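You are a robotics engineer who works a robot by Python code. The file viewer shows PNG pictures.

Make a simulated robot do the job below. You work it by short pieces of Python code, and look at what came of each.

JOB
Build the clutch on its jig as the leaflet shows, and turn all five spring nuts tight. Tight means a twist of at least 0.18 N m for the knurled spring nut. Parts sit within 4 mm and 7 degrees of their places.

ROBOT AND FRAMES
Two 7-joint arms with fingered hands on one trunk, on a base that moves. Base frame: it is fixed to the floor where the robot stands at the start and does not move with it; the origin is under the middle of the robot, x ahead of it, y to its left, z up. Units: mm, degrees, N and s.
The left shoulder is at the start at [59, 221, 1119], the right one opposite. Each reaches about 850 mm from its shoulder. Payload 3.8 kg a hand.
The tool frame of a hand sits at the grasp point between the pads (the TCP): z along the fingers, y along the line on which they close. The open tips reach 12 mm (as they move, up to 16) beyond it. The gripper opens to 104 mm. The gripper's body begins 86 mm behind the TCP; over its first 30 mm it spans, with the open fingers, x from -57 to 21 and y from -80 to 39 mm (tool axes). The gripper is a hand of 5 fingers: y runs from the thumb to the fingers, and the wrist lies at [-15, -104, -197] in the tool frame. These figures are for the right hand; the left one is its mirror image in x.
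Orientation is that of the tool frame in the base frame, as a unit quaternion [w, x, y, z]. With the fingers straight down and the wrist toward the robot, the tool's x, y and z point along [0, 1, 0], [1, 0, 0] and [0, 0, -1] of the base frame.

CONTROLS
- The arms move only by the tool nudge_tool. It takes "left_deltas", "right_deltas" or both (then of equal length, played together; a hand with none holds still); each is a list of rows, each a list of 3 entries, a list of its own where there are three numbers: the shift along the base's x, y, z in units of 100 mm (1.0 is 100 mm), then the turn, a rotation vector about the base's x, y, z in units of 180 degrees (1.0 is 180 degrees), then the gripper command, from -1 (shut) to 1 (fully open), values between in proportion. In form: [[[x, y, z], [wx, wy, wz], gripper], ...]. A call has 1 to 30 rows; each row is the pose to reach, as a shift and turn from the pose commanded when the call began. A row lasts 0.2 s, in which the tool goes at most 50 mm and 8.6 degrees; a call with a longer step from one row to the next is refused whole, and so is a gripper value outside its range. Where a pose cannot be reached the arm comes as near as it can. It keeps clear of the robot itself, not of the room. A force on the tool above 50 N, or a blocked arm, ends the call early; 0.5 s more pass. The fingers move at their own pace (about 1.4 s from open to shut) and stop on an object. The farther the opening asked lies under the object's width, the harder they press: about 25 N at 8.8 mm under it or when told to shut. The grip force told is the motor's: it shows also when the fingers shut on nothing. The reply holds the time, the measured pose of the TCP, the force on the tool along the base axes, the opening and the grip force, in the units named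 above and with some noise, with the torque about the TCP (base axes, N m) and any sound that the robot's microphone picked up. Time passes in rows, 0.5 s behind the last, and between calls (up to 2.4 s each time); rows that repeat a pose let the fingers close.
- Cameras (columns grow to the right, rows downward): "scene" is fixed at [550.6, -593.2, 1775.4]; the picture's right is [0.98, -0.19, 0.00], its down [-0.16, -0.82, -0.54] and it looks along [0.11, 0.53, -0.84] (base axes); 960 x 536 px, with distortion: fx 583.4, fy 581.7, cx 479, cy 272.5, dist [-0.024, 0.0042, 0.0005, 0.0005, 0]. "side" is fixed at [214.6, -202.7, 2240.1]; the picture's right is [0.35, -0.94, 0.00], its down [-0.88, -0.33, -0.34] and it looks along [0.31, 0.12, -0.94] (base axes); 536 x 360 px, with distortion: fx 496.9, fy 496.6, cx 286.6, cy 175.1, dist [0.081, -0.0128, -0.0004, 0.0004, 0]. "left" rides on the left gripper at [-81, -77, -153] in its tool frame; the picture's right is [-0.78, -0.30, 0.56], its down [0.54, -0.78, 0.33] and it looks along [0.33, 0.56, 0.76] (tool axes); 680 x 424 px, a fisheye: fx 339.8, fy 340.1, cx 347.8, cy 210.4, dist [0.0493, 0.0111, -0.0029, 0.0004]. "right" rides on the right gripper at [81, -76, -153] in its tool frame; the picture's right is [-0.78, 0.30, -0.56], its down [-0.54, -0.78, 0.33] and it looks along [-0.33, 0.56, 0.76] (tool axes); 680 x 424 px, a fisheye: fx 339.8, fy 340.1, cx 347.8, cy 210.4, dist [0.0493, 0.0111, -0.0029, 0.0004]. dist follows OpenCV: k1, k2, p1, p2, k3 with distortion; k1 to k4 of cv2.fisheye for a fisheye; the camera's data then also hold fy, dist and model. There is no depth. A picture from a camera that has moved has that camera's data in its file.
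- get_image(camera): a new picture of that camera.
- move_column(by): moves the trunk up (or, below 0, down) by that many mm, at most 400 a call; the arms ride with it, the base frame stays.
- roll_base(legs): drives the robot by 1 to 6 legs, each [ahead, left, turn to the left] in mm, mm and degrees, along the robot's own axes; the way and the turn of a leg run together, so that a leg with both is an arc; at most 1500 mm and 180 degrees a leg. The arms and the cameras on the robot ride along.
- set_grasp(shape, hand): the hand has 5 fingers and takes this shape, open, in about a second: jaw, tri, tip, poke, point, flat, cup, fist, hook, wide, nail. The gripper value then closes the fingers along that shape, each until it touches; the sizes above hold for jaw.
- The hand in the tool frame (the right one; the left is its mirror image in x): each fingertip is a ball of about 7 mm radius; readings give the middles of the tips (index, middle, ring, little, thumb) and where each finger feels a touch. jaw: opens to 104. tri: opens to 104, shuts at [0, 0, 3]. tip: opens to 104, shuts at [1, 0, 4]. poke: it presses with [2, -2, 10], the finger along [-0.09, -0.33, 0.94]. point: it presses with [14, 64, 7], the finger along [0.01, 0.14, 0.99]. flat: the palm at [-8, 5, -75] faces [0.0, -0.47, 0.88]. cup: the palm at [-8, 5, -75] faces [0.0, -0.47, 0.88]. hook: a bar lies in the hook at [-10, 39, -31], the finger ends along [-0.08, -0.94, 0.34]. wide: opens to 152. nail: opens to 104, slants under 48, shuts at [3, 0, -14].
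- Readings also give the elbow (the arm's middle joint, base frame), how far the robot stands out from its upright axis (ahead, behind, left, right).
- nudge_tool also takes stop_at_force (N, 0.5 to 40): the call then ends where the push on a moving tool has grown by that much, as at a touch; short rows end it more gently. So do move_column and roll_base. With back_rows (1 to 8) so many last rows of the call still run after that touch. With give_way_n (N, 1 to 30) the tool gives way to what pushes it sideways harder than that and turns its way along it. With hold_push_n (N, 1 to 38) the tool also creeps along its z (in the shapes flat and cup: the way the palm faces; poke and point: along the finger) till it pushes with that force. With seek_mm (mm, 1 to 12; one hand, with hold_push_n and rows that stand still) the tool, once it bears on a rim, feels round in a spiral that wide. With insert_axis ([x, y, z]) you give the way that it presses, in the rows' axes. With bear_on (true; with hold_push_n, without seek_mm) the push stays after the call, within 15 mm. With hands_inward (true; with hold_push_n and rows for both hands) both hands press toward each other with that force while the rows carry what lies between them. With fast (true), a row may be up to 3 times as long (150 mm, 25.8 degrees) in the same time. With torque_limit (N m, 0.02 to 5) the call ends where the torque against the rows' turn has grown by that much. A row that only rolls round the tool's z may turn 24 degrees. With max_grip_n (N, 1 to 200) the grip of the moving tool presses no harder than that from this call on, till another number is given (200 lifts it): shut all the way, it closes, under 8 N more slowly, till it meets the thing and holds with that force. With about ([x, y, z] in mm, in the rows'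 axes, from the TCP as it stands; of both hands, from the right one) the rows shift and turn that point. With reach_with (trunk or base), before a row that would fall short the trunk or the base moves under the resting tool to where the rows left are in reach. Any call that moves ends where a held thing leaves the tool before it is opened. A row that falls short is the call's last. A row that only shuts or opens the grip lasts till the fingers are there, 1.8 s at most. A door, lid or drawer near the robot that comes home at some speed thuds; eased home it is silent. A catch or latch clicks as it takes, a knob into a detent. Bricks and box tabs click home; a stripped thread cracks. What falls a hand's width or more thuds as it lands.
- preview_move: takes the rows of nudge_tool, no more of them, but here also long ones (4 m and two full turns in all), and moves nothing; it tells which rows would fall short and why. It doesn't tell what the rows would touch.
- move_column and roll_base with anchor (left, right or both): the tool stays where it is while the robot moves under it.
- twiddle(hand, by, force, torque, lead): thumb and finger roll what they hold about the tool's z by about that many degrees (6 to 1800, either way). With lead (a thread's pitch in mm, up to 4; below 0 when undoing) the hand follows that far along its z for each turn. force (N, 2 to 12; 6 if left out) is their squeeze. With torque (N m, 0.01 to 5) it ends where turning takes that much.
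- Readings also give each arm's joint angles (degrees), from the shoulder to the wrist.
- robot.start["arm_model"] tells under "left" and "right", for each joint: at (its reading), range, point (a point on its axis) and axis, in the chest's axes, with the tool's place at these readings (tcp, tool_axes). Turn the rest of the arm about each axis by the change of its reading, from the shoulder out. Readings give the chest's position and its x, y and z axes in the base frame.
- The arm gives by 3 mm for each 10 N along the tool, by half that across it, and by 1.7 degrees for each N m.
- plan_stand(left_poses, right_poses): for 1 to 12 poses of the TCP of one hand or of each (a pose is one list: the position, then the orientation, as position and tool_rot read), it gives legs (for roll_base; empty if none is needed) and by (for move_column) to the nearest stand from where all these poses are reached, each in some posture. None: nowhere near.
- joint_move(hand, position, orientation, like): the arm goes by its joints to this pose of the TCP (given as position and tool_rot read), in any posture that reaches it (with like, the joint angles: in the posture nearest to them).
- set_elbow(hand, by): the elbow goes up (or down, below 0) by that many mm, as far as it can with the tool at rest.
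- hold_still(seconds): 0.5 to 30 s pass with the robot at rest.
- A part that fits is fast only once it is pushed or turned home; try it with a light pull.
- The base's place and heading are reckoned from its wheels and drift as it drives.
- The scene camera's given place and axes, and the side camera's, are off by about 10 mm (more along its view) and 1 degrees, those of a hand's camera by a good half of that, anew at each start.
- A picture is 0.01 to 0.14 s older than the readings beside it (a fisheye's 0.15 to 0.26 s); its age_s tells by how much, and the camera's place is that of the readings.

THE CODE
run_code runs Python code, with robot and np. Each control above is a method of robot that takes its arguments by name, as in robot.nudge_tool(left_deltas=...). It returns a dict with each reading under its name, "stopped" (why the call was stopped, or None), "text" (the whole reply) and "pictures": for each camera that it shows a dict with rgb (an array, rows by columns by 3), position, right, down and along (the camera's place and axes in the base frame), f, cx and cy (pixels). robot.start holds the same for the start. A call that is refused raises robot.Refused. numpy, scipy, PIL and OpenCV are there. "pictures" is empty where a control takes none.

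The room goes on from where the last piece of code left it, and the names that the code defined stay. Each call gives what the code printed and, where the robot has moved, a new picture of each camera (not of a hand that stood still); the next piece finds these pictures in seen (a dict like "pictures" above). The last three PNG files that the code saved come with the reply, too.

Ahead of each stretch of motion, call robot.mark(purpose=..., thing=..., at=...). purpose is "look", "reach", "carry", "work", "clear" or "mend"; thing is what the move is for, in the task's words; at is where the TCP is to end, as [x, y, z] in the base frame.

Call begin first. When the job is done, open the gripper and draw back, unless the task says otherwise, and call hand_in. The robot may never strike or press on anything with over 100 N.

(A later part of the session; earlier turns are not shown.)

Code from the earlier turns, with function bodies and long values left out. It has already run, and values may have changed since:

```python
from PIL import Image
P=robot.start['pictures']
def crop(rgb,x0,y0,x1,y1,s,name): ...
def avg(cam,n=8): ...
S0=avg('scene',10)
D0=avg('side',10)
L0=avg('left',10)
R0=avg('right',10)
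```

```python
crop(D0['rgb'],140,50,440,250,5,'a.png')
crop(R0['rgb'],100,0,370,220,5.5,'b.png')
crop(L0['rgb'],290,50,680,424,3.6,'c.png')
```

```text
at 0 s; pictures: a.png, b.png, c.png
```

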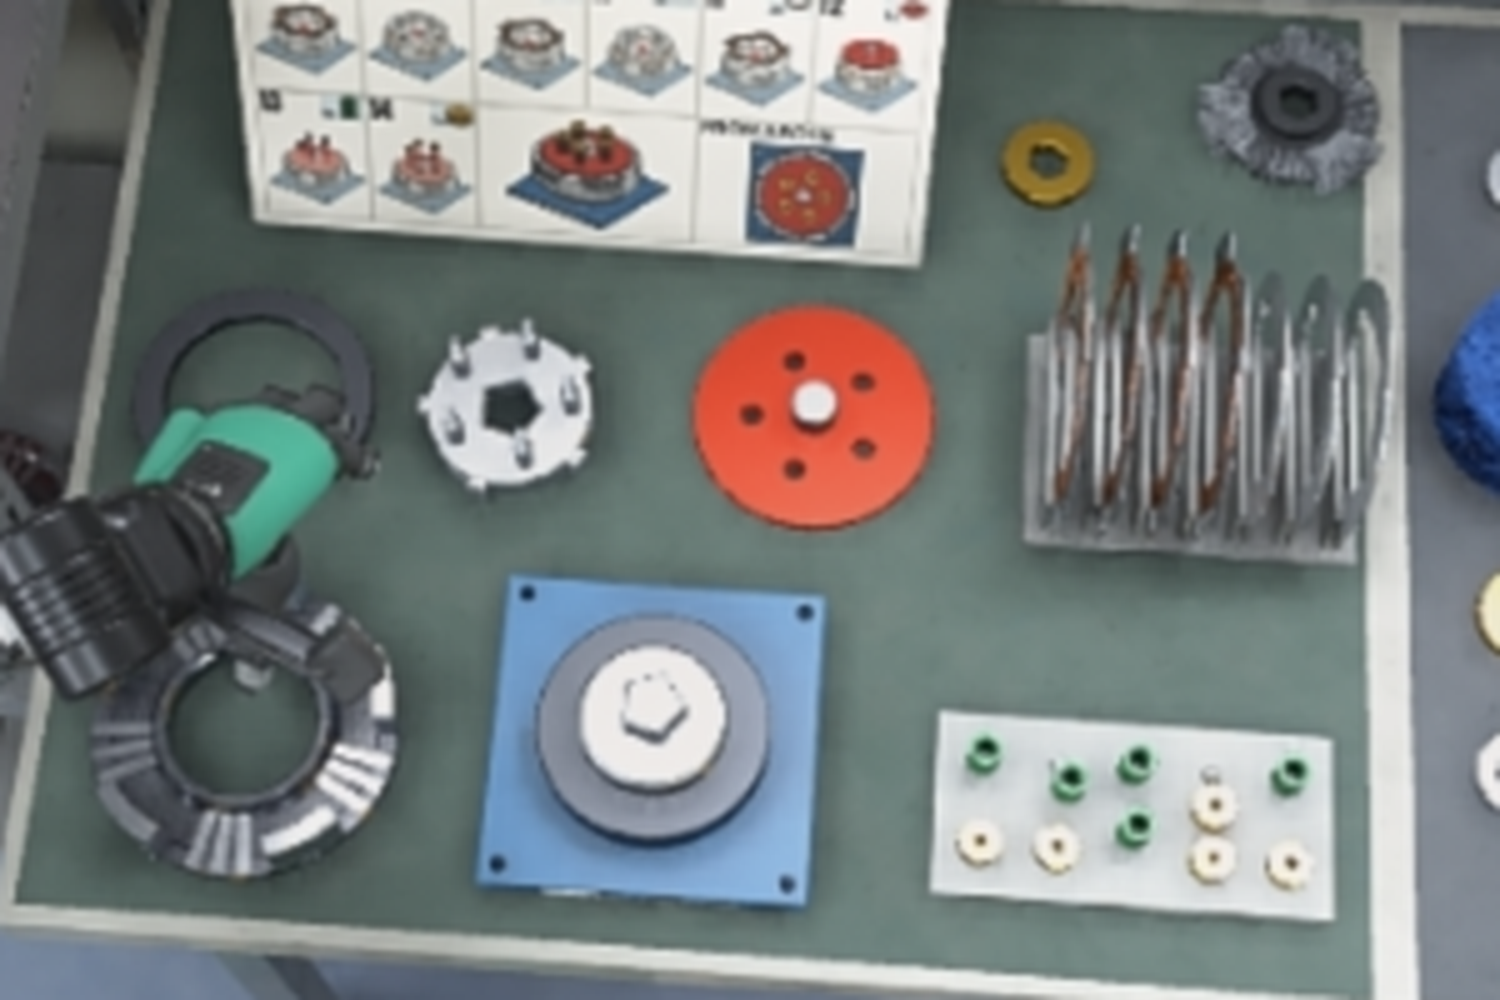

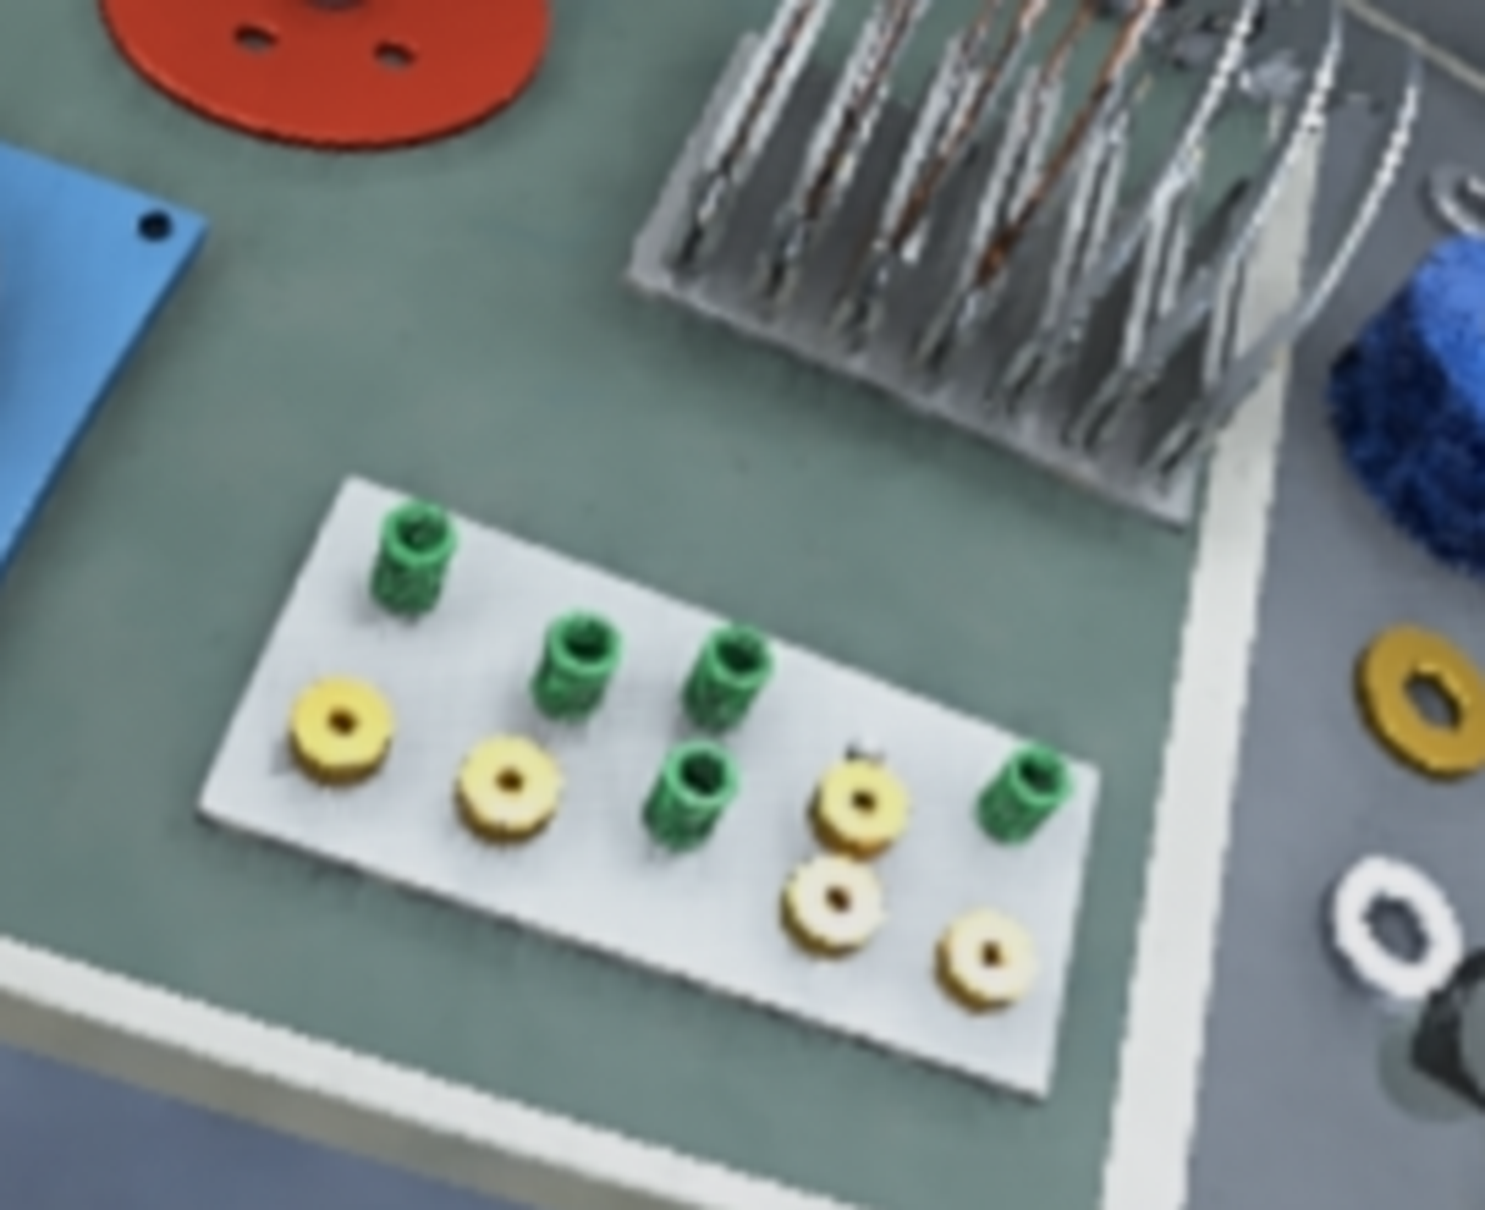

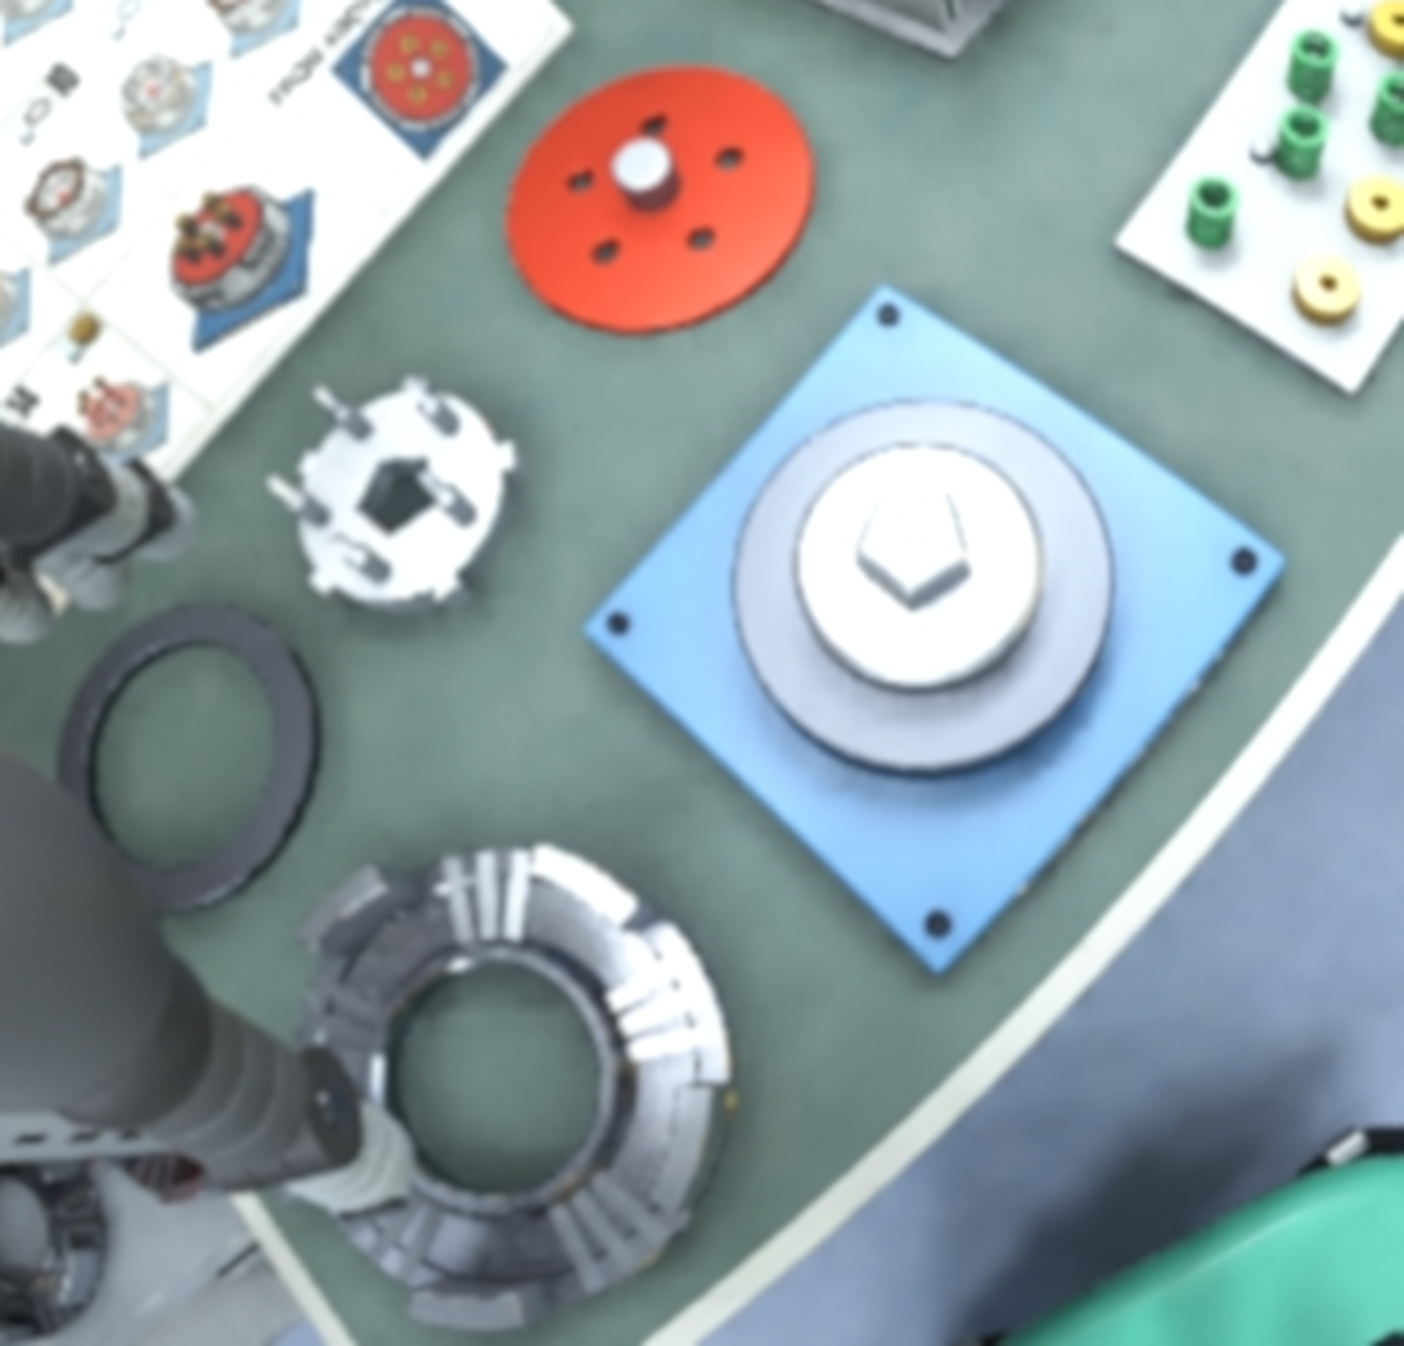

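```python
lib = r'''
import numpy as np, cv2
from PIL import Image, ImageDraw
from scipy.spatial.transform import Rotation as Rot
from scipy.optimize import least_squares
from scipy import ndimage as ndi
def camR(c): return np.stack([c['right'],c['down'],c['along']],1)
def orth(R):
    u,s,vt=np.linalg.svd(R); return u@vt
def proj(c,X):
    X=np.atleast_2d(np.asarray(X,float)); Y=(X-c['position'])@camR(c)
    d=c['dist']
    if c['model']=='fisheye':
        r=np.hypot(Y[:,0],Y[:,1]); th=np.arctan2(r,Y[:,2])
        td=th*(1+d[0]*th**2+d[1]*th**4+d[2]*th**6+d[3]*th**8)
        s=td/np.maximum(r,1e-9); x=Y[:,0]*s; y=Y[:,1]*s
    else:
        a=Y[:,0]/Y[:,2]; b=Y[:,1]/Y[:,2]; r2=a*a+b*b
        k=1+d[0]*r2+d[1]*r2**2+d[4]*r2**3
        x=a*k+2*d[2]*a*b+d[3]*(r2+2*a*a); y=b*k+d[2]*(r2+2*b*b)+2*d[3]*a*b
    return np.stack([c['f']*x+c['cx'],c['fy']*y+c['cy']],1)
def ray(c,uv):
    uv=np.atleast_2d(np.asarray(uv,float)); x=(uv[:,0]-c['cx'])/c['f']; y=(uv[:,1]-c['cy'])/c['fy']; d=c['dist']
    if c['model']=='fisheye':
        td=np.hypot(x,y); th=td.copy()
        for i in range(20): th=td/(1+d[0]*th**2+d[1]*th**4+d[2]*th**6+d[3]*th**8)
        s=np.sin(th)/np.maximum(td,1e-9); v=np.stack([x*s,y*s,np.cos(th)],1)
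    else:
        a=x.copy(); b=y.copy()
        for i in range(20):
            r2=a*a+b*b; k=1+d[0]*r2+d[1]*r2**2+d[4]*r2**3
            a,b=(x-2*d[2]*a*b-d[3]*(r2+2*a*a))/k,(y-d[2]*(r2+2*b*b)-2*d[3]*a*b)/k
        v=np.stack([a,b,np.ones_like(a)],1); v/=np.linalg.norm(v,axis=1)[:,None]
    return v@camR(c).T
def onz(c,uv,z):
    v=ray(c,uv); t=(z-c['position'][2])/v[:,2]; return c['position']+v*t[:,None]
def onplane(c,uv,p,n):
    v=ray(c,uv); t=((np.asarray(p)-c['position'])@n)/(v@n); return c['position']+v*t[:,None]
def tri(obs):
    A=np.zeros((3,3)); b=np.zeros(3)
    for c,uv in obs:
        v=ray(c,uv)[0]; M=np.eye(3)-np.outer(v,v); A+=M; b+=M@c['position']
    X=np.linalg.solve(A,b)
    r=least_squares(lambda X:np.concatenate([proj(c,X)[0]-uv for c,uv in obs]),X)
    return r.x,np.round(r.fun,2)
def adj(c,p):
    # p: shift (camera axes, mm), rotvec (camera axes, deg)
    R=orth(camR(c)); q=dict(c); q['position']=c['position']+R@p[:3]
    R=R@Rot.from_rotvec(np.radians(p[3:6])).as_matrix()
    q['right'],q['down'],q['along']=R[:,0],R[:,1],R[:,2]; return q
def zoom(c,x0,y0,x1,y1,s,name=None,curves=[],pts=[],grid=0,gain=1.0,gamma=1.0):
    rgb=c['rgb'] if isinstance(c,dict) else c
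    W=int((x1-x0)*s); H=int((y1-y0)*s)
    M=np.array([[1/s,0,x0],[0,1/s,y0]],float)
    im=cv2.warpAffine(rgb,M,(W,H),flags=cv2.INTER_CUBIC|cv2.WARP_INVERSE_MAP)
    if gain!=1 or gamma!=1: im=np.clip(255*(im/255.)**gamma*gain,0,255).astype(np.uint8)
    im=np.ascontiguousarray(im)
    cols=[(255,0,255),(0,255,255),(255,255,0),(255,60,0),(0,255,0),(60,60,255)]
    if grid:
        for x in range(int(np.ceil(x0/grid))*grid,int(x1),grid):
            X=int((x-x0)*s); cv2.line(im,(X,0),(X,8),(255,255,0),1); cv2.putText(im,str(x),(X-12,20),0,0.4,(255,255,0),1)
        for y in range(int(np.ceil(y0/grid))*grid,int(y1),grid):
            Y=int((y-y0)*s); cv2.line(im,(0,Y),(8,Y),(255,255,0),1); cv2.putText(im,str(y),(10,Y+4),0,0.4,(255,255,0),1)
    for i,cv in enumerate(curves):
        col=cols[i%6]
        if isinstance(cv,tuple): cv,ci=cv; col=cols[ci%6]
        u=(proj(c,cv)-[x0,y0])*s
        cv2.polylines(im,[np.clip(np.round(u*16),-1e6,1e6).astype(np.int32)],False,col,1,cv2.LINE_AA,4)
    for p in pts:
        p=np.asarray(p,float)
        u=((proj(c,p)[0] if len(p)==3 else p)-[x0,y0])*s
        cv2.drawMarker(im,(int(round(u[0])),int(round(u[1]))),(255,0,255),cv2.MARKER_CROSS,9,1)
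    if name: Image.fromarray(im).save(name)
    return im
def zoomat(c,X,half,s=None,name=None,**k):
    u=proj(c,X)[0] if len(X)==3 else np.asarray(X,float)
    x0=int(u[0]-half); y0=int(u[1]-half)
    s=s or 900/(2*half)
    return zoom(c,x0,y0,x0+2*half,y0+2*half,s,name,**k)
def rectify(c,cen,half,s=4,name=None,e1=(0,-1,0),e2=(-1,0,0),curves=[],pts=[],grid=0,gain=1,gamma=1):
    # top view: image right = e1, image down = e2
    cen=np.asarray(cen,float); e1=np.asarray(e1,float); e2=np.asarray(e2,float)
    n=int(2*half*s); g=(np.arange(n)-n/2)/s
    A,B=np.meshgrid(g,g); X=cen+A[...,None]*e1+B[...,None]*e2
    uv=proj(c,X.reshape(-1,3)).reshape(n,n,2).astype(np.float32)
    im=cv2.remap(c['rgb'],uv[...,0],uv[...,1],cv2.INTER_CUBIC)
    if gain!=1 or gamma!=1: im=np.clip(255*(im/255.)**gamma*gain,0,255).astype(np.uint8)
    im=np.ascontiguousarray(im); nn=np.cross(e1,e2)
    cols=[(255,0,255),(0,255,255),(255,255,0),(255,60,0),(0,255,0),(60,60,255)]
    def to(Q):
        Q=np.atleast_2d(np.asarray(Q,float)); v=Q-c['position']; t=((cen-c['position'])@nn)/(v@nn); Q=c['position']+v*t[:,None]-cen
        return np.stack([Q@e1,Q@e2],1)*s+n/2
    for i,cv in enumerate(curves):
        col=cols[i%6]
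        if isinstance(cv,tuple): cv,ci=cv; col=cols[ci%6]
        cv2.polylines(im,[np.clip(np.round(to(cv)*16),-1e6,1e6).astype(np.int32)],False,col,1,cv2.LINE_AA,4)
    for p in pts:
        u=to(p)[0]; cv2.drawMarker(im,(int(round(u[0])),int(round(u[1]))),(255,0,255),cv2.MARKER_CROSS,9,1)
    if grid:
        for k in range(-int(half//grid),int(half//grid)+1):
            X=int(n/2+k*grid*s); cv2.line(im,(X,0),(X,8),(255,255,0),1); cv2.putText(im,str(k*grid),(X-10,20),0,0.4,(255,255,0),1)
            cv2.line(im,(0,X),(8,X),(255,255,0),1); cv2.putText(im,str(k*grid),(10,X+4),0,0.4,(255,255,0),1)
    if name: Image.fromarray(im).save(name)
    return im
def circ(cen,r,a0=0,a1=360,n=73,e1=(1,0,0),e2=(0,1,0)):
    t=np.radians(np.linspace(a0,a1,n)); return np.asarray(cen,float)+r*(np.outer(np.cos(t),e1)+np.outer(np.sin(t),e2))
def tile(ims,name,ncol=None):
    ncol=ncol or len(ims); h=max(i.shape[0] for i in ims); w=max(i.shape[1] for i in ims); nr=(len(ims)+ncol-1)//ncol
    o=np.zeros((h*nr,w*ncol,3),np.uint8)
    for k,i in enumerate(ims): o[(k//ncol)*h:(k//ncol)*h+i.shape[0],(k%ncol)*w:(k%ncol)*w+i.shape[1]]=i
    Image.fromarray(o).save(name)
def blob(c,uv,r=4,dark=True,ch=None):
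    g=c['rgb'].astype(float); g=g.mean(2) if ch is None else g[...,ch]
    u=np.array(uv,float)
    for it in range(6):
        ys,xs=np.mgrid[int(u[1])-r-2:int(u[1])+r+4,int(u[0])-r-2:int(u[0])+r+4]
        ok=(ys>=0)&(ys<g.shape[0])&(xs>=0)&(xs<g.shape[1])
        ys=ys[ok]; xs=xs[ok]
        p=g[ys,xs]; d=np.hypot(xs-u[0],ys-u[1]); m=d<=r+0.5
        if not dark: p=-p
        bg=np.median(p[(d>r-0.7)&(d<r+1)]); lo=p[m].min()
        w=np.clip((bg-0.25*(bg-lo)-p)/(0.5*(bg-lo)+1e-6),0,1)*m
        u=np.array([(w*xs).sum(),(w*ys).sum()])/(w.sum()+1e-9)
    return u
def q2R(q): return Rot.from_quat([q[1],q[2],q[3],q[0]]).as_matrix()
def R2q(R):
    q=Rot.from_matrix(R).as_quat(); return [float(q[3]),float(q[0]),float(q[1]),float(q[2])]
def Rz(a): return Rot.from_euler('z',a,degrees=True).as_matrix()
def Rv(v,a):
    v=np.asarray(v,float); return Rot.from_rotvec(v/np.linalg.norm(v)*np.radians(a)).as_matrix()
np.set_printoptions(precision=2,suppress=True,linewidth=160)
'''
open('lib.py','w').write(lib); exec(lib)
# landmarks (approx. from the crops)
def cs(p,o,s): return np.array(o)+ (np.array(p)+0.5)/s-0.5
obs={}
def add(n,cam,p): obs.setdefault(n,{})[cam]=p
Sa=lambda p:cs(p,(340,120),5); Sc=lambda p:cs(p,(445,335),7); Da=lambda p:cs(p,(140,50),5); Ra=lambda p:cs(p,(100,0),5.5); La=lambda p:cs(p,(290,50),3.6)
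C0={'scene':S0,'side':D0,'left':L0,'right':R0}
raw={
'b_fl':dict(scene=Sa((669,570)),side=Da((527,593)),left=La((618,623)),right=(38,9)),
'b_fr':dict(scene=Sa((876,888)),side=Da((805,612)),left=La((888,315)),right=Ra((154,226))),
'b_nl':dict(scene=Sa((280,733)),side=Da((497,863)),left=La((937,924))),
'b_nr':dict(scene=Sa((465,1077)),side=Da((787,884)),left=La((1244,561)),right=(77,127)),
'h1':dict(scene=Sa((1116,683)),side=Da((751,413)),left=La((605,251))),
'h2':dict(scene=Sa((1233,689)),side=Da((794,360)),left=La((581,180))),
'h3':dict(scene=Sa((1272,785)),side=Da((862,382))),
'h4':dict(scene=Sa((1177,837)),side=Da((863,448)),left=La((729,157)),right=Ra((393,54))),
'h5':dict(scene=Sa((1079,772)),side=Da((794,469)),left=La((701,238)),right=Ra((254,37))),
'n1':dict(scene=Sc((229,296)),side=Da((980,840)),left=La((1328,283)),right=Ra((342,720))),
'n2':dict(scene=Sc((314,451)),side=Da((1057,845)),left=La((1380,202)),right=Ra((509,780))),
'n3':dict(scene=Sc((625,721)),side=Da((1215,804)),right=Ra((863,799))),
'n4':dict(scene=Sc((501,783)),side=Da((1213,858)),right=Ra((838,899))),
'n5':dict(scene=Sc((601,962)),side=Da((1291,862)),right=Ra((990,953))),
}
for n,d in raw.items():
    for cam,p in d.items():
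        r=4 if n[0] in 'bh' else 3
        if cam=='side': r=3 if n[0] in 'bh' else 2
        if cam=='left' and n[0] in 'bh': r=5
        u=blob(C0[cam],p,r,ch=(2 if n[0]=='b' else 0))
        add(n,cam,u)
        if np.linalg.norm(u-np.array(p))>0.7: print('dev',n,cam,u,p)
for n,d in obs.items():
    X,e=tri([(C0[c],u) for c,u in d.items()]); print(n,X,e)
```

```text
dev b_fl right [35.26  8.27] (38, 9)
dev b_nr right [ 75.99 126.52] (77, 127)
b_fl [661.65  91.73 860.31] [-6.85 -4.99  1.14 -2.64 -0.85  2.01  7.86  2.6 ]
b_fr [711.29 -66.5  857.24] [-5.82 -4.45  1.42 -3.54 -1.36  1.9   6.76  3.1 ]
b_nl [507.71  43.49 838.82] [-2.88  1.09  3.3  -2.31 -1.47  0.18]
b_nr [ 550.31 -113.35  856.98] [-6.79 -4.51  1.4  -2.98 -1.11  3.35  8.32  0.54]
h1 [832.41   6.14 838.19] [-1.79 -0.03  3.13 -3.92  0.28  1.25]
h2 [875.64  -6.13 839.19] [-1.72 -0.24  3.06 -3.99  0.56  1.31]
h3 [884.89 -40.23 815.36] [-1.93  1.36  0.34 -3.83]
h4 [828.7  -63.01 849.79] [-5.07 -4.08  1.65 -4.09 -1.28  1.48  5.79  4.1 ]
h5 [799.65 -28.08 850.56] [-5.38 -4.3   1.44 -3.82 -1.19  1.51  6.16  3.91]
n1 [ 614.2  -209.75  860.3 ] [-5.43 -3.69  2.09 -3.28 -1.83  2.87  6.62  1.38]
n2 [ 627.47 -252.62  859.58] [-4.9  -3.23  2.31 -3.48 -1.98  2.76  5.96  1.48]
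n3 [ 691.62 -327.6   840.77] [-1.11 -1.78  1.3  -4.86  0.5   3.1 ]
n4 [ 660.67 -336.26  838.65] [-0.97 -1.34  1.18 -4.59  0.27  2.63]
n5 [ 673.14 -380.77  840.39] [-1.01 -1.04  1.99 -4.47 -0.25  2.29]
at 0 s; pictures: none, as the robot has not moved
```

```python
more={
'j_fl':dict(scene=Sa((683,543)),side=Da((510,575)),left=La((584,629))),
'j_fr':dict(scene=Sa((919,906)),side=Da((826,596)),left=La((884,283)),right=Ra((209,218))),
'j_nl':dict(scene=Sa((243,727)),side=Da((476,885)),left=La((938,975))),
'j_nr':dict(scene=Sa((452,1121)),side=Da((806,907)),left=La((1288,561))),
't_fl':dict(scene=Sc((468,88)),side=Da((939,710)),left=La((1114,242)),right=Ra((349,474))),
't_nl':dict(scene=Sc((74,281)),side=Da((930,891)),left=La((1354,394)),right=Ra((197,806))),
't_fr':dict(scene=Sc((975,911)),side=Da((1334,738)),right=Ra((1101,769))),
't_nr':dict(scene=Sc((547,1153)),side=Da((1335,919)),right=Ra((1046,1098))),
'knob':dict(scene=Sa((1181,722)),side=Da((814,401)),left=La((641,165))),
'l_br':dict(scene=cs((606,1358),(520,0),5),side=cs((1232,826),(170,0),8),left=cs((1397,288),(170,0),5)),
'l_tl':dict(scene=cs((416,52),(520,0),5),left=cs((22,628),(170,0),5)),
'l_tr':dict(scene=cs((1167,725),(520,0),5),side=cs((1310,66),(170,0),8)),
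'l_bl':dict(scene=cs((45,678),(520,0),5),side=cs((167,753),(170,0),8)),
'gw':dict(scene=cs((984,178),(560,260),7),side=Da((1047,160)),left=cs((1378,98),(170,0),5)),
'w1':dict(scene=(674.7,507.5),side=(446,172),right=(359.2,126.8)),
'w2':dict(scene=(824,420.6),side=(444.2,85.3),right=(367,37.3)),
'w3':dict(side=(443.5,204.6),right=(353.3,168.3)),
}
for n,d in more.items():
    for cam,p in d.items(): add(n,cam,np.array(p,float))
names=list(obs); cams=['scene','side','left','right']
X0=np.array([tri([(C0[c],u) for c,u in obs[n].items()])[0] for n in names])
groups=[['b_fl','b_fr','b_nl','b_nr'],['h1','h2','h3','h4','h5'],['n1','n2','n3','n4','n5'],['j_fl','j_fr','j_nl','j_nr'],['t_fl','t_fr','t_nl','t_nr'],['l_br','l_bl'],['l_tl','l_tr']]
sig={'scene':[7,7,12,.7,.7,.7],'side':[7,7,12,.7,.7,.7],'left':[4,4,6,.4,.4,.4],'right':[4,4,6,.4,.4,.4]}
def res(x,pr=False):
    cc={c:adj(C0[c],x[6*i:6*i+6]) for i,c in enumerate(cams)}; X=x[24:].reshape(-1,3); r=[]
    for i,c in enumerate(cams): r.append(x[6*i:6*i+6]/sig[c])
    for j,n in enumerate(names):
        s=0.25 if n[0] in 'bhn' else 0.5
        for c,u in obs[n].items():
            e=proj(cc[c],X[j])[0]-u; r.append(e/s)
            if pr and np.abs(e).max()>0.6: print(n,c,e)
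    for g in groups:
        z=np.array([X[names.index(n),2] for n in g]); r.append((z-z.mean())/0.2)
    return np.concatenate(r)
sol=least_squares(res,np.r_[np.zeros(24),X0.ravel()],loss='soft_l1',f_scale=2)
res(sol.x,True)
print(sol.x[:24].reshape(4,6)); LM=dict(zip(names,sol.x[24:].reshape(-1,3)))
for n in names: print(n,LM[n])
cov=np.linalg.inv(sol.jac.T@sol.jac); print(np.sqrt(np.diag(cov))[:36])
CORR={c:sol.x[6*i:6*i+6].copy() for i,c in enumerate(cams)}
S=adj(S0,CORR['scene']);D=adj(D0,CORR['side']);L=adj(L0,CORR['left']);R_=adj(R0,CORR['right'])
```

```text
j_nr scene [-0.6   0.05]
[[-1.95  1.25 -0.27  0.55 -0.83  0.22]
 [-1.1   2.16 -2.61  0.28  0.19 -0.31]
 [-0.3   2.   -6.24 -0.19  0.04  0.19]
 [ 0.81 -2.95 10.11 -0.41  0.01  0.06]]
b_fl [656.54  89.29 864.76]
b_fr [703.34 -68.67 864.76]
b_nl [498.29  42.49 864.79]
b_nr [ 545.11 -115.41  864.75]
h1 [814.81   6.74 858.07]
h2 [857.54  -5.13 858.07]
h3 [859.57 -49.41 858.08]
h4 [818.1  -64.84 858.09]
h5 [790.26 -30.32 858.1 ]
n1 [ 606.39 -210.33  871.  ]
n2 [ 618.85 -252.16  871.07]
n3 [ 673.95 -328.13  871.06]
n4 [ 643.81 -336.52  871.07]
n5 [ 656.29 -378.45  871.03]
j_fl [663.76 102.79 862.33]
j_fr [717.66 -76.79 862.34]
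j_nl [483.74  50.21 862.32]
j_nr [ 537.17 -129.76  862.31]
t_fl [ 675.77 -162.38  859.02]
t_nl [ 571.52 -193.35  859.  ]
t_fr [ 741.26 -381.07  859.02]
t_nr [ 636.73 -412.18  858.99]
knob [827.69 -28.23 878.01]
l_br [949.13 -55.19 855.91]
l_tl [ 972.96  388.27 1114.12]
l_tr [1092.95  -12.   1114.13]
l_bl [829.39 344.1  855.9 ]
gw [1045.26 -107.29  859.12]
w1 [ 856.26 -467.57  857.78]
w2 [1139.12 -390.02  858.85]
w3 [ 755.29 -485.36  863.83]
[4.53 4.09 5.83 0.19 0.21 0.23 5.21 5.15 8.36 0.23 0.23 0.24 3.15 3.16 4.79 0.22 0.21 0.22 3.03 3.12 4.61 0.22 0.19 0.2  4.89 4.15 7.1  5.08 3.42 7.1  4.01
 3.72 7.1  4.09 3.12 7.1 ]
at 0 s; pictures: none, as the robot has not moved
```

```python
lib2=r'''
def samp(c,uv):
    if '_f' not in c or c.get('_id')!=id(c['rgb']):
        c['_f']=cv2.GaussianBlur(c['rgb'].astype(np.float32),(0,0),0.5); c['_id']=id(c['rgb'])
    f=c['_f']
    return np.stack([ndi.map_coordinates(f[...,k],[uv[...,1],uv[...,0]],order=1,mode='nearest') for k in range(3)],-1)
def edges(c,curve,w=3,minmag=4,sign=0,chw=None):
    uv=proj(c,curve); t=np.gradient(uv,axis=0); t/=np.linalg.norm(t,axis=1)[:,None]+1e-9; n=np.stack([t[:,1],-t[:,0]],1)
    ds=np.arange(-w-0.5,w+0.51,0.125); Q=uv[:,None]+ds[None,:,None]*n[:,None]
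    v=(samp(c,Q)+samp(c,Q+0.7*t[:,None])+samp(c,Q-0.7*t[:,None]))/3
    g=(v[:,8:]-v[:,:-8]); dd=ds[4:-4]
    if chw is not None: m=g@np.asarray(chw,float); m=m*sign if sign else np.abs(m)
    elif sign: m=g.mean(2)*sign
    else: m=np.linalg.norm(g,axis=2)/1.73
    mw=m*np.exp(-0.5*(dd/(w*1.2))**2)
    k=mw.argmax(1); mm=m[np.arange(len(m)),k]
    W=np.clip(m-0.7*mm[:,None],0,None)*(np.abs(dd[None]-dd[k][:,None])<1.3)
    d=(W*dd).sum(1)/(W.sum(1)+1e-9)
    H,Wd=c['rgb'].shape[:2]
    ok=(mm>minmag)&(k>0)&(k<len(dd)-1)&(uv[:,0]>1)&(uv[:,0]<Wd-2)&(uv[:,1]>1)&(uv[:,1]<H-2)
    return uv+d[:,None]*n,n,ok
def fitcurves(model,p0,ws=(4,3,2,1.5),prior=None,minmag=4,verbose=True):
    # model(p) -> list of (cam, curve[, opts])
    p=np.array(p0,float); p00=p.copy()
    for w in ws:
        M=model(p); E=[edges(m[0],m[1],w,**({'minmag':minmag}|(m[2] if len(m)>2 else {}))) for m in M]
        def r(p):
            o=[(((proj(m[0],m[1])-e[0])*e[1]).sum(1))[e[2]] for m,e in zip(model(p),E)]
            o.append((p-p00)/(np.asarray(prior,float) if prior is not None else 1e3)*0.5)
            return np.concatenate(o)
        s=least_squares(r,p,loss='cauchy',f_scale=0.4); p=s.x
    if verbose:
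        e=s.fun[:-len(p)]; print('fit',p,'n',len(e),'med',round(float(np.median(np.abs(e))),2),'inl',round(float((np.abs(e)<0.6).mean()),2))
    return p
def seg(a,b,n=12,m=0.12):
    t=np.linspace(m,1-m,n)[:,None]; return np.asarray(a,float)*(1-t)+np.asarray(b,float)*t
def pol(cen,r,a,z=None):
    return np.array([cen[0]+r*np.cos(np.radians(a)),cen[1]+r*np.sin(np.radians(a)),cen[2] if z is None else z])
def ngon(cen,r,a,n=5): return np.array([pol(cen,r,a+360/n*k) for k in range(n+1)])
def near(c,cen,span=80):
    v=c['position']-np.asarray(cen); a=np.degrees(np.arctan2(v[1],v[0])); return a-span,a+span
'''
open('lib2.py','w').write(lib2); exec(lib2)
J=np.mean([LM[n] for n in groups[0]],0); print(J)
# initial guesses by triangulating circle centres
for n,o in {'disc':[(S,Sa((571,785))),(D,Da((653,727))),(L,La((922,585)))],
 'boss':[(S,Sa((567,758))),(D,Da((653,715))),(L,La((917,564)))],
 'pent':[(S,Sa((567,719))),(D,Da((654,700))),(L,La((912,536)))],
 'ring':[(S,Sa((722,186))),(D,Da((255,400))),(L,La((187,755)))],
 'hub':[(S,Sa((903,416))),(D,Da((511,405))),(L,La((400,492)))],
 'basket':[(S,Sa((295,385))),(D,Da((243,718))),(L,La((492,1070)))]}.items():
    print(n,*tri(o))
```

```text
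[600.82 -13.08 864.76]
disc [599.85 -12.7  880.24] [-0.55  0.38 -0.17  0.26 -0.41 -0.41]
boss [600.45 -12.79 899.35] [ 0.05  0.01 -0.25  0.45 -0.09 -0.17]
pent [601.33 -13.01 923.76] [-0.15  0.23 -0.49  0.51 -0.21 -0.34]
ring [715.91 291.45 858.99] [-0.63  1.3   0.35  0.11 -1.24 -0.28]
hub [762.05 142.33 870.52] [-0.06  0.28  0.03  0.53 -0.44 -0.18]
basket [524.43 206.73 873.27] [ 0.41 -0.07  1.28  0.46 -0.45  0.55]
at 0 s; pictures: none, as the robot has not moved
```

```python
ims=[rectify(c,[600.8,-13,924],70,3.5,grid=20,gamma=g) for c,g in ((S,2),(L,4),(R_,2))]
ims+=[rectify(c,[762,142.3,870.5],70,3.5,grid=20,gamma=g) for c,g in ((S,1.3),(L,2),(D,1.3))]
tile(ims,'a.png',3)
ims=[rectify(c,[524.4,206.7,868],110,3.3,grid=20,gamma=g) for c,g in ((S,0.7),(L,1),(D,0.8))]+[rectify(S,[716,291.5,861],110,3.3,grid=20,gamma=0.7)]
tile(ims,'b.png',2)
zoom(S,345,148,455,243,13,'c.png',grid=10,gamma=0.7);
```

```text
at 0 s; pictures: a.png, b.png, c.png
```

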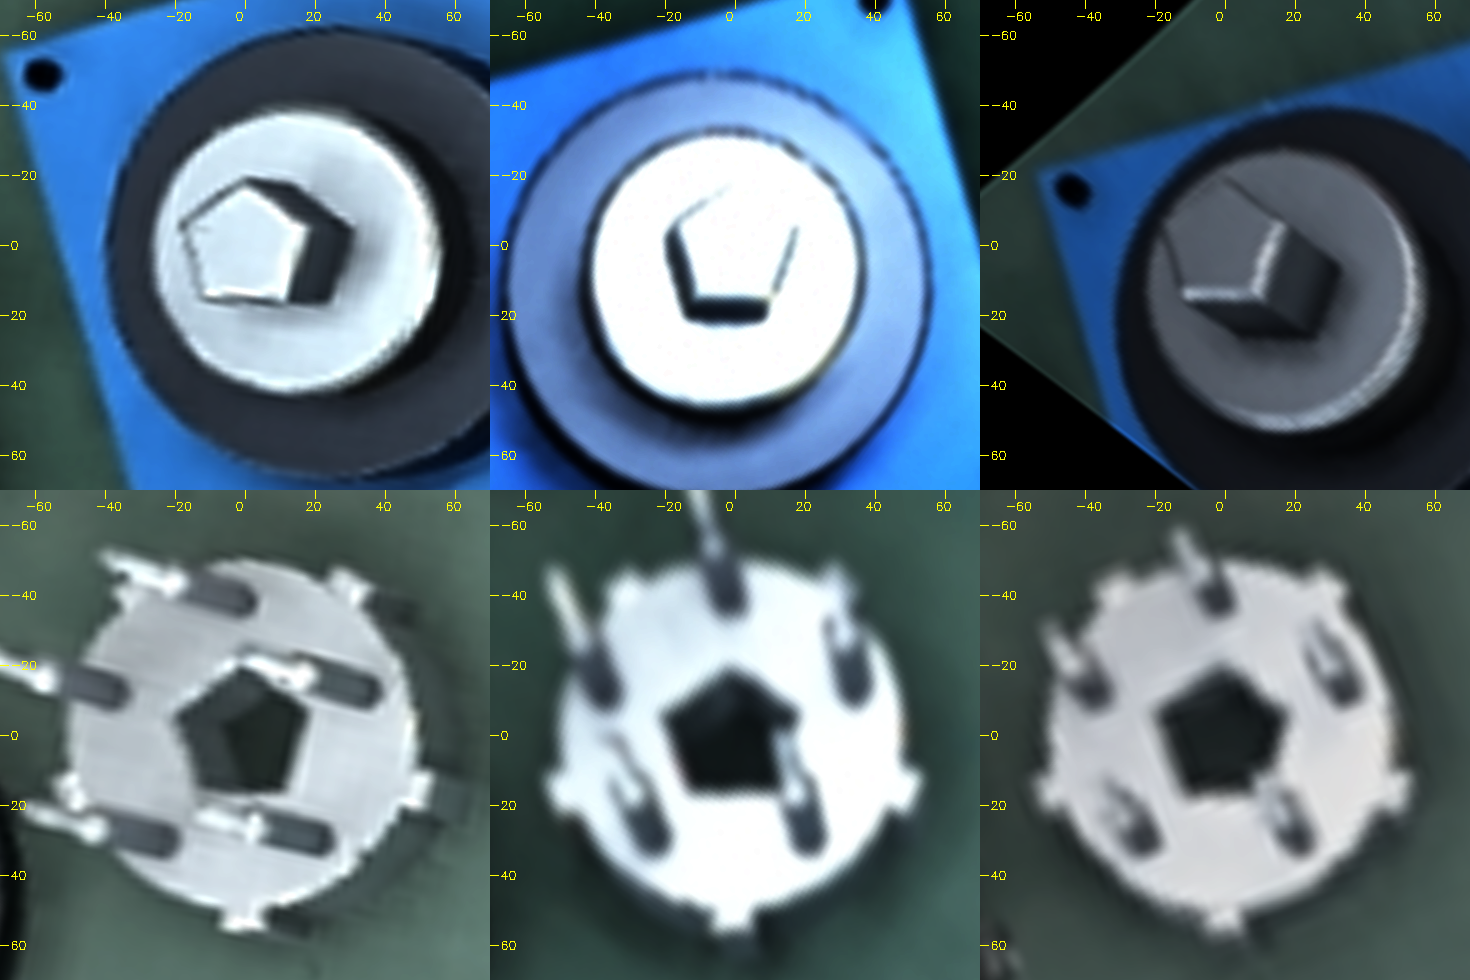

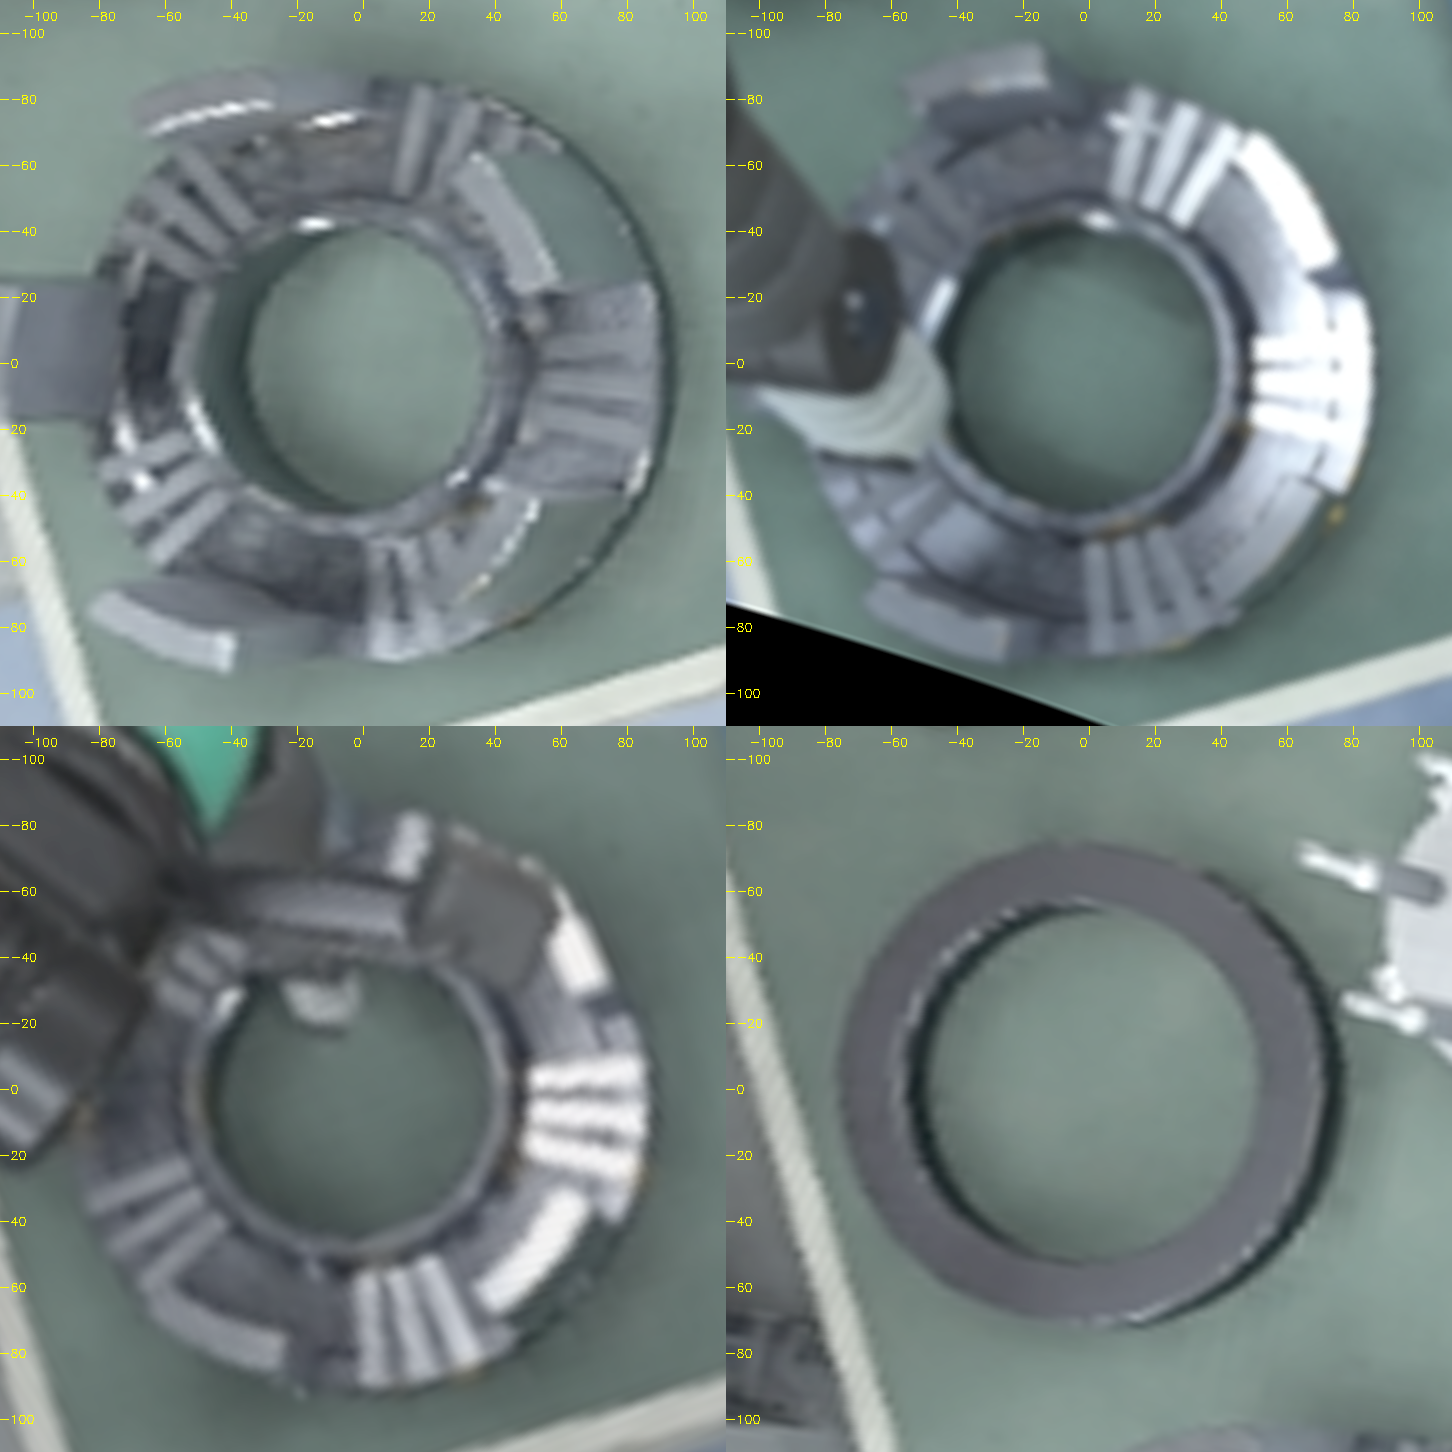

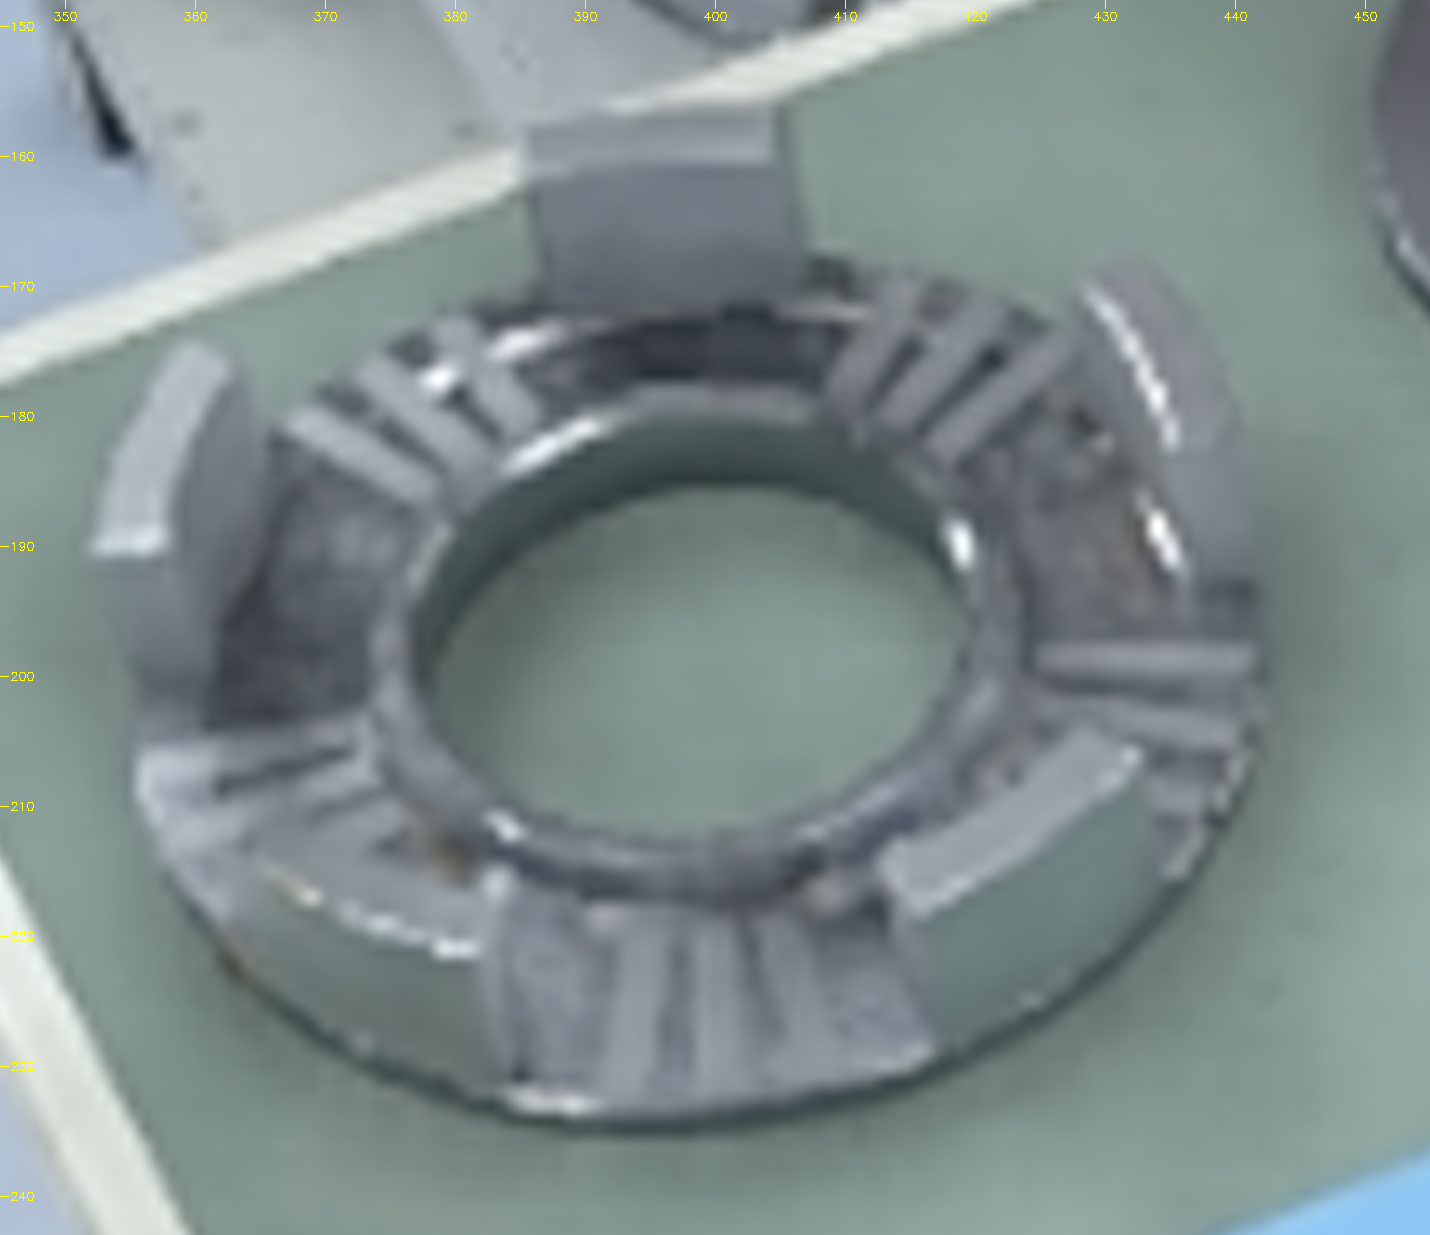

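```python
e1=LM['l_br']-LM['l_bl']; Wl=np.linalg.norm(e1); e1/=Wl
e2=LM['l_bl']-LM['l_tl']; Hl=np.linalg.norm(e2); e2/=Hl; print(Wl,Hl,e1,e2)
LE1,LE2=e1,e2
def leaf(u,v): return LM['l_tl']+LE1*u*Wl+LE2*v*Hl
ims=[rectify(c,leaf(0.83,0.87),45,7.5,e1=e1,e2=e2,gamma=g) for c,g in ((S,1.5),(L,2))]+[rectify(c,leaf(0.5,0.85),55,6.1,e1=e1,e2=e2,gamma=g) for c,g in ((S,1.5),(L,2))]
tile(ims,'a.png',2)
rectify(S,leaf(0.27,0.4),115,6.2,'b.png',e1=e1,e2=e2,gamma=1.7)
rectify(S,leaf(0.73,0.4),115,6.2,'c.png',e1=e1,e2=e2,gamma=2);
```

```text
416.86609222162656 298.73342773620243 [ 0.29 -0.96  0.  ] [-0.48 -0.15 -0.86]
at 0 s; pictures: a.png, b.png, c.png
```

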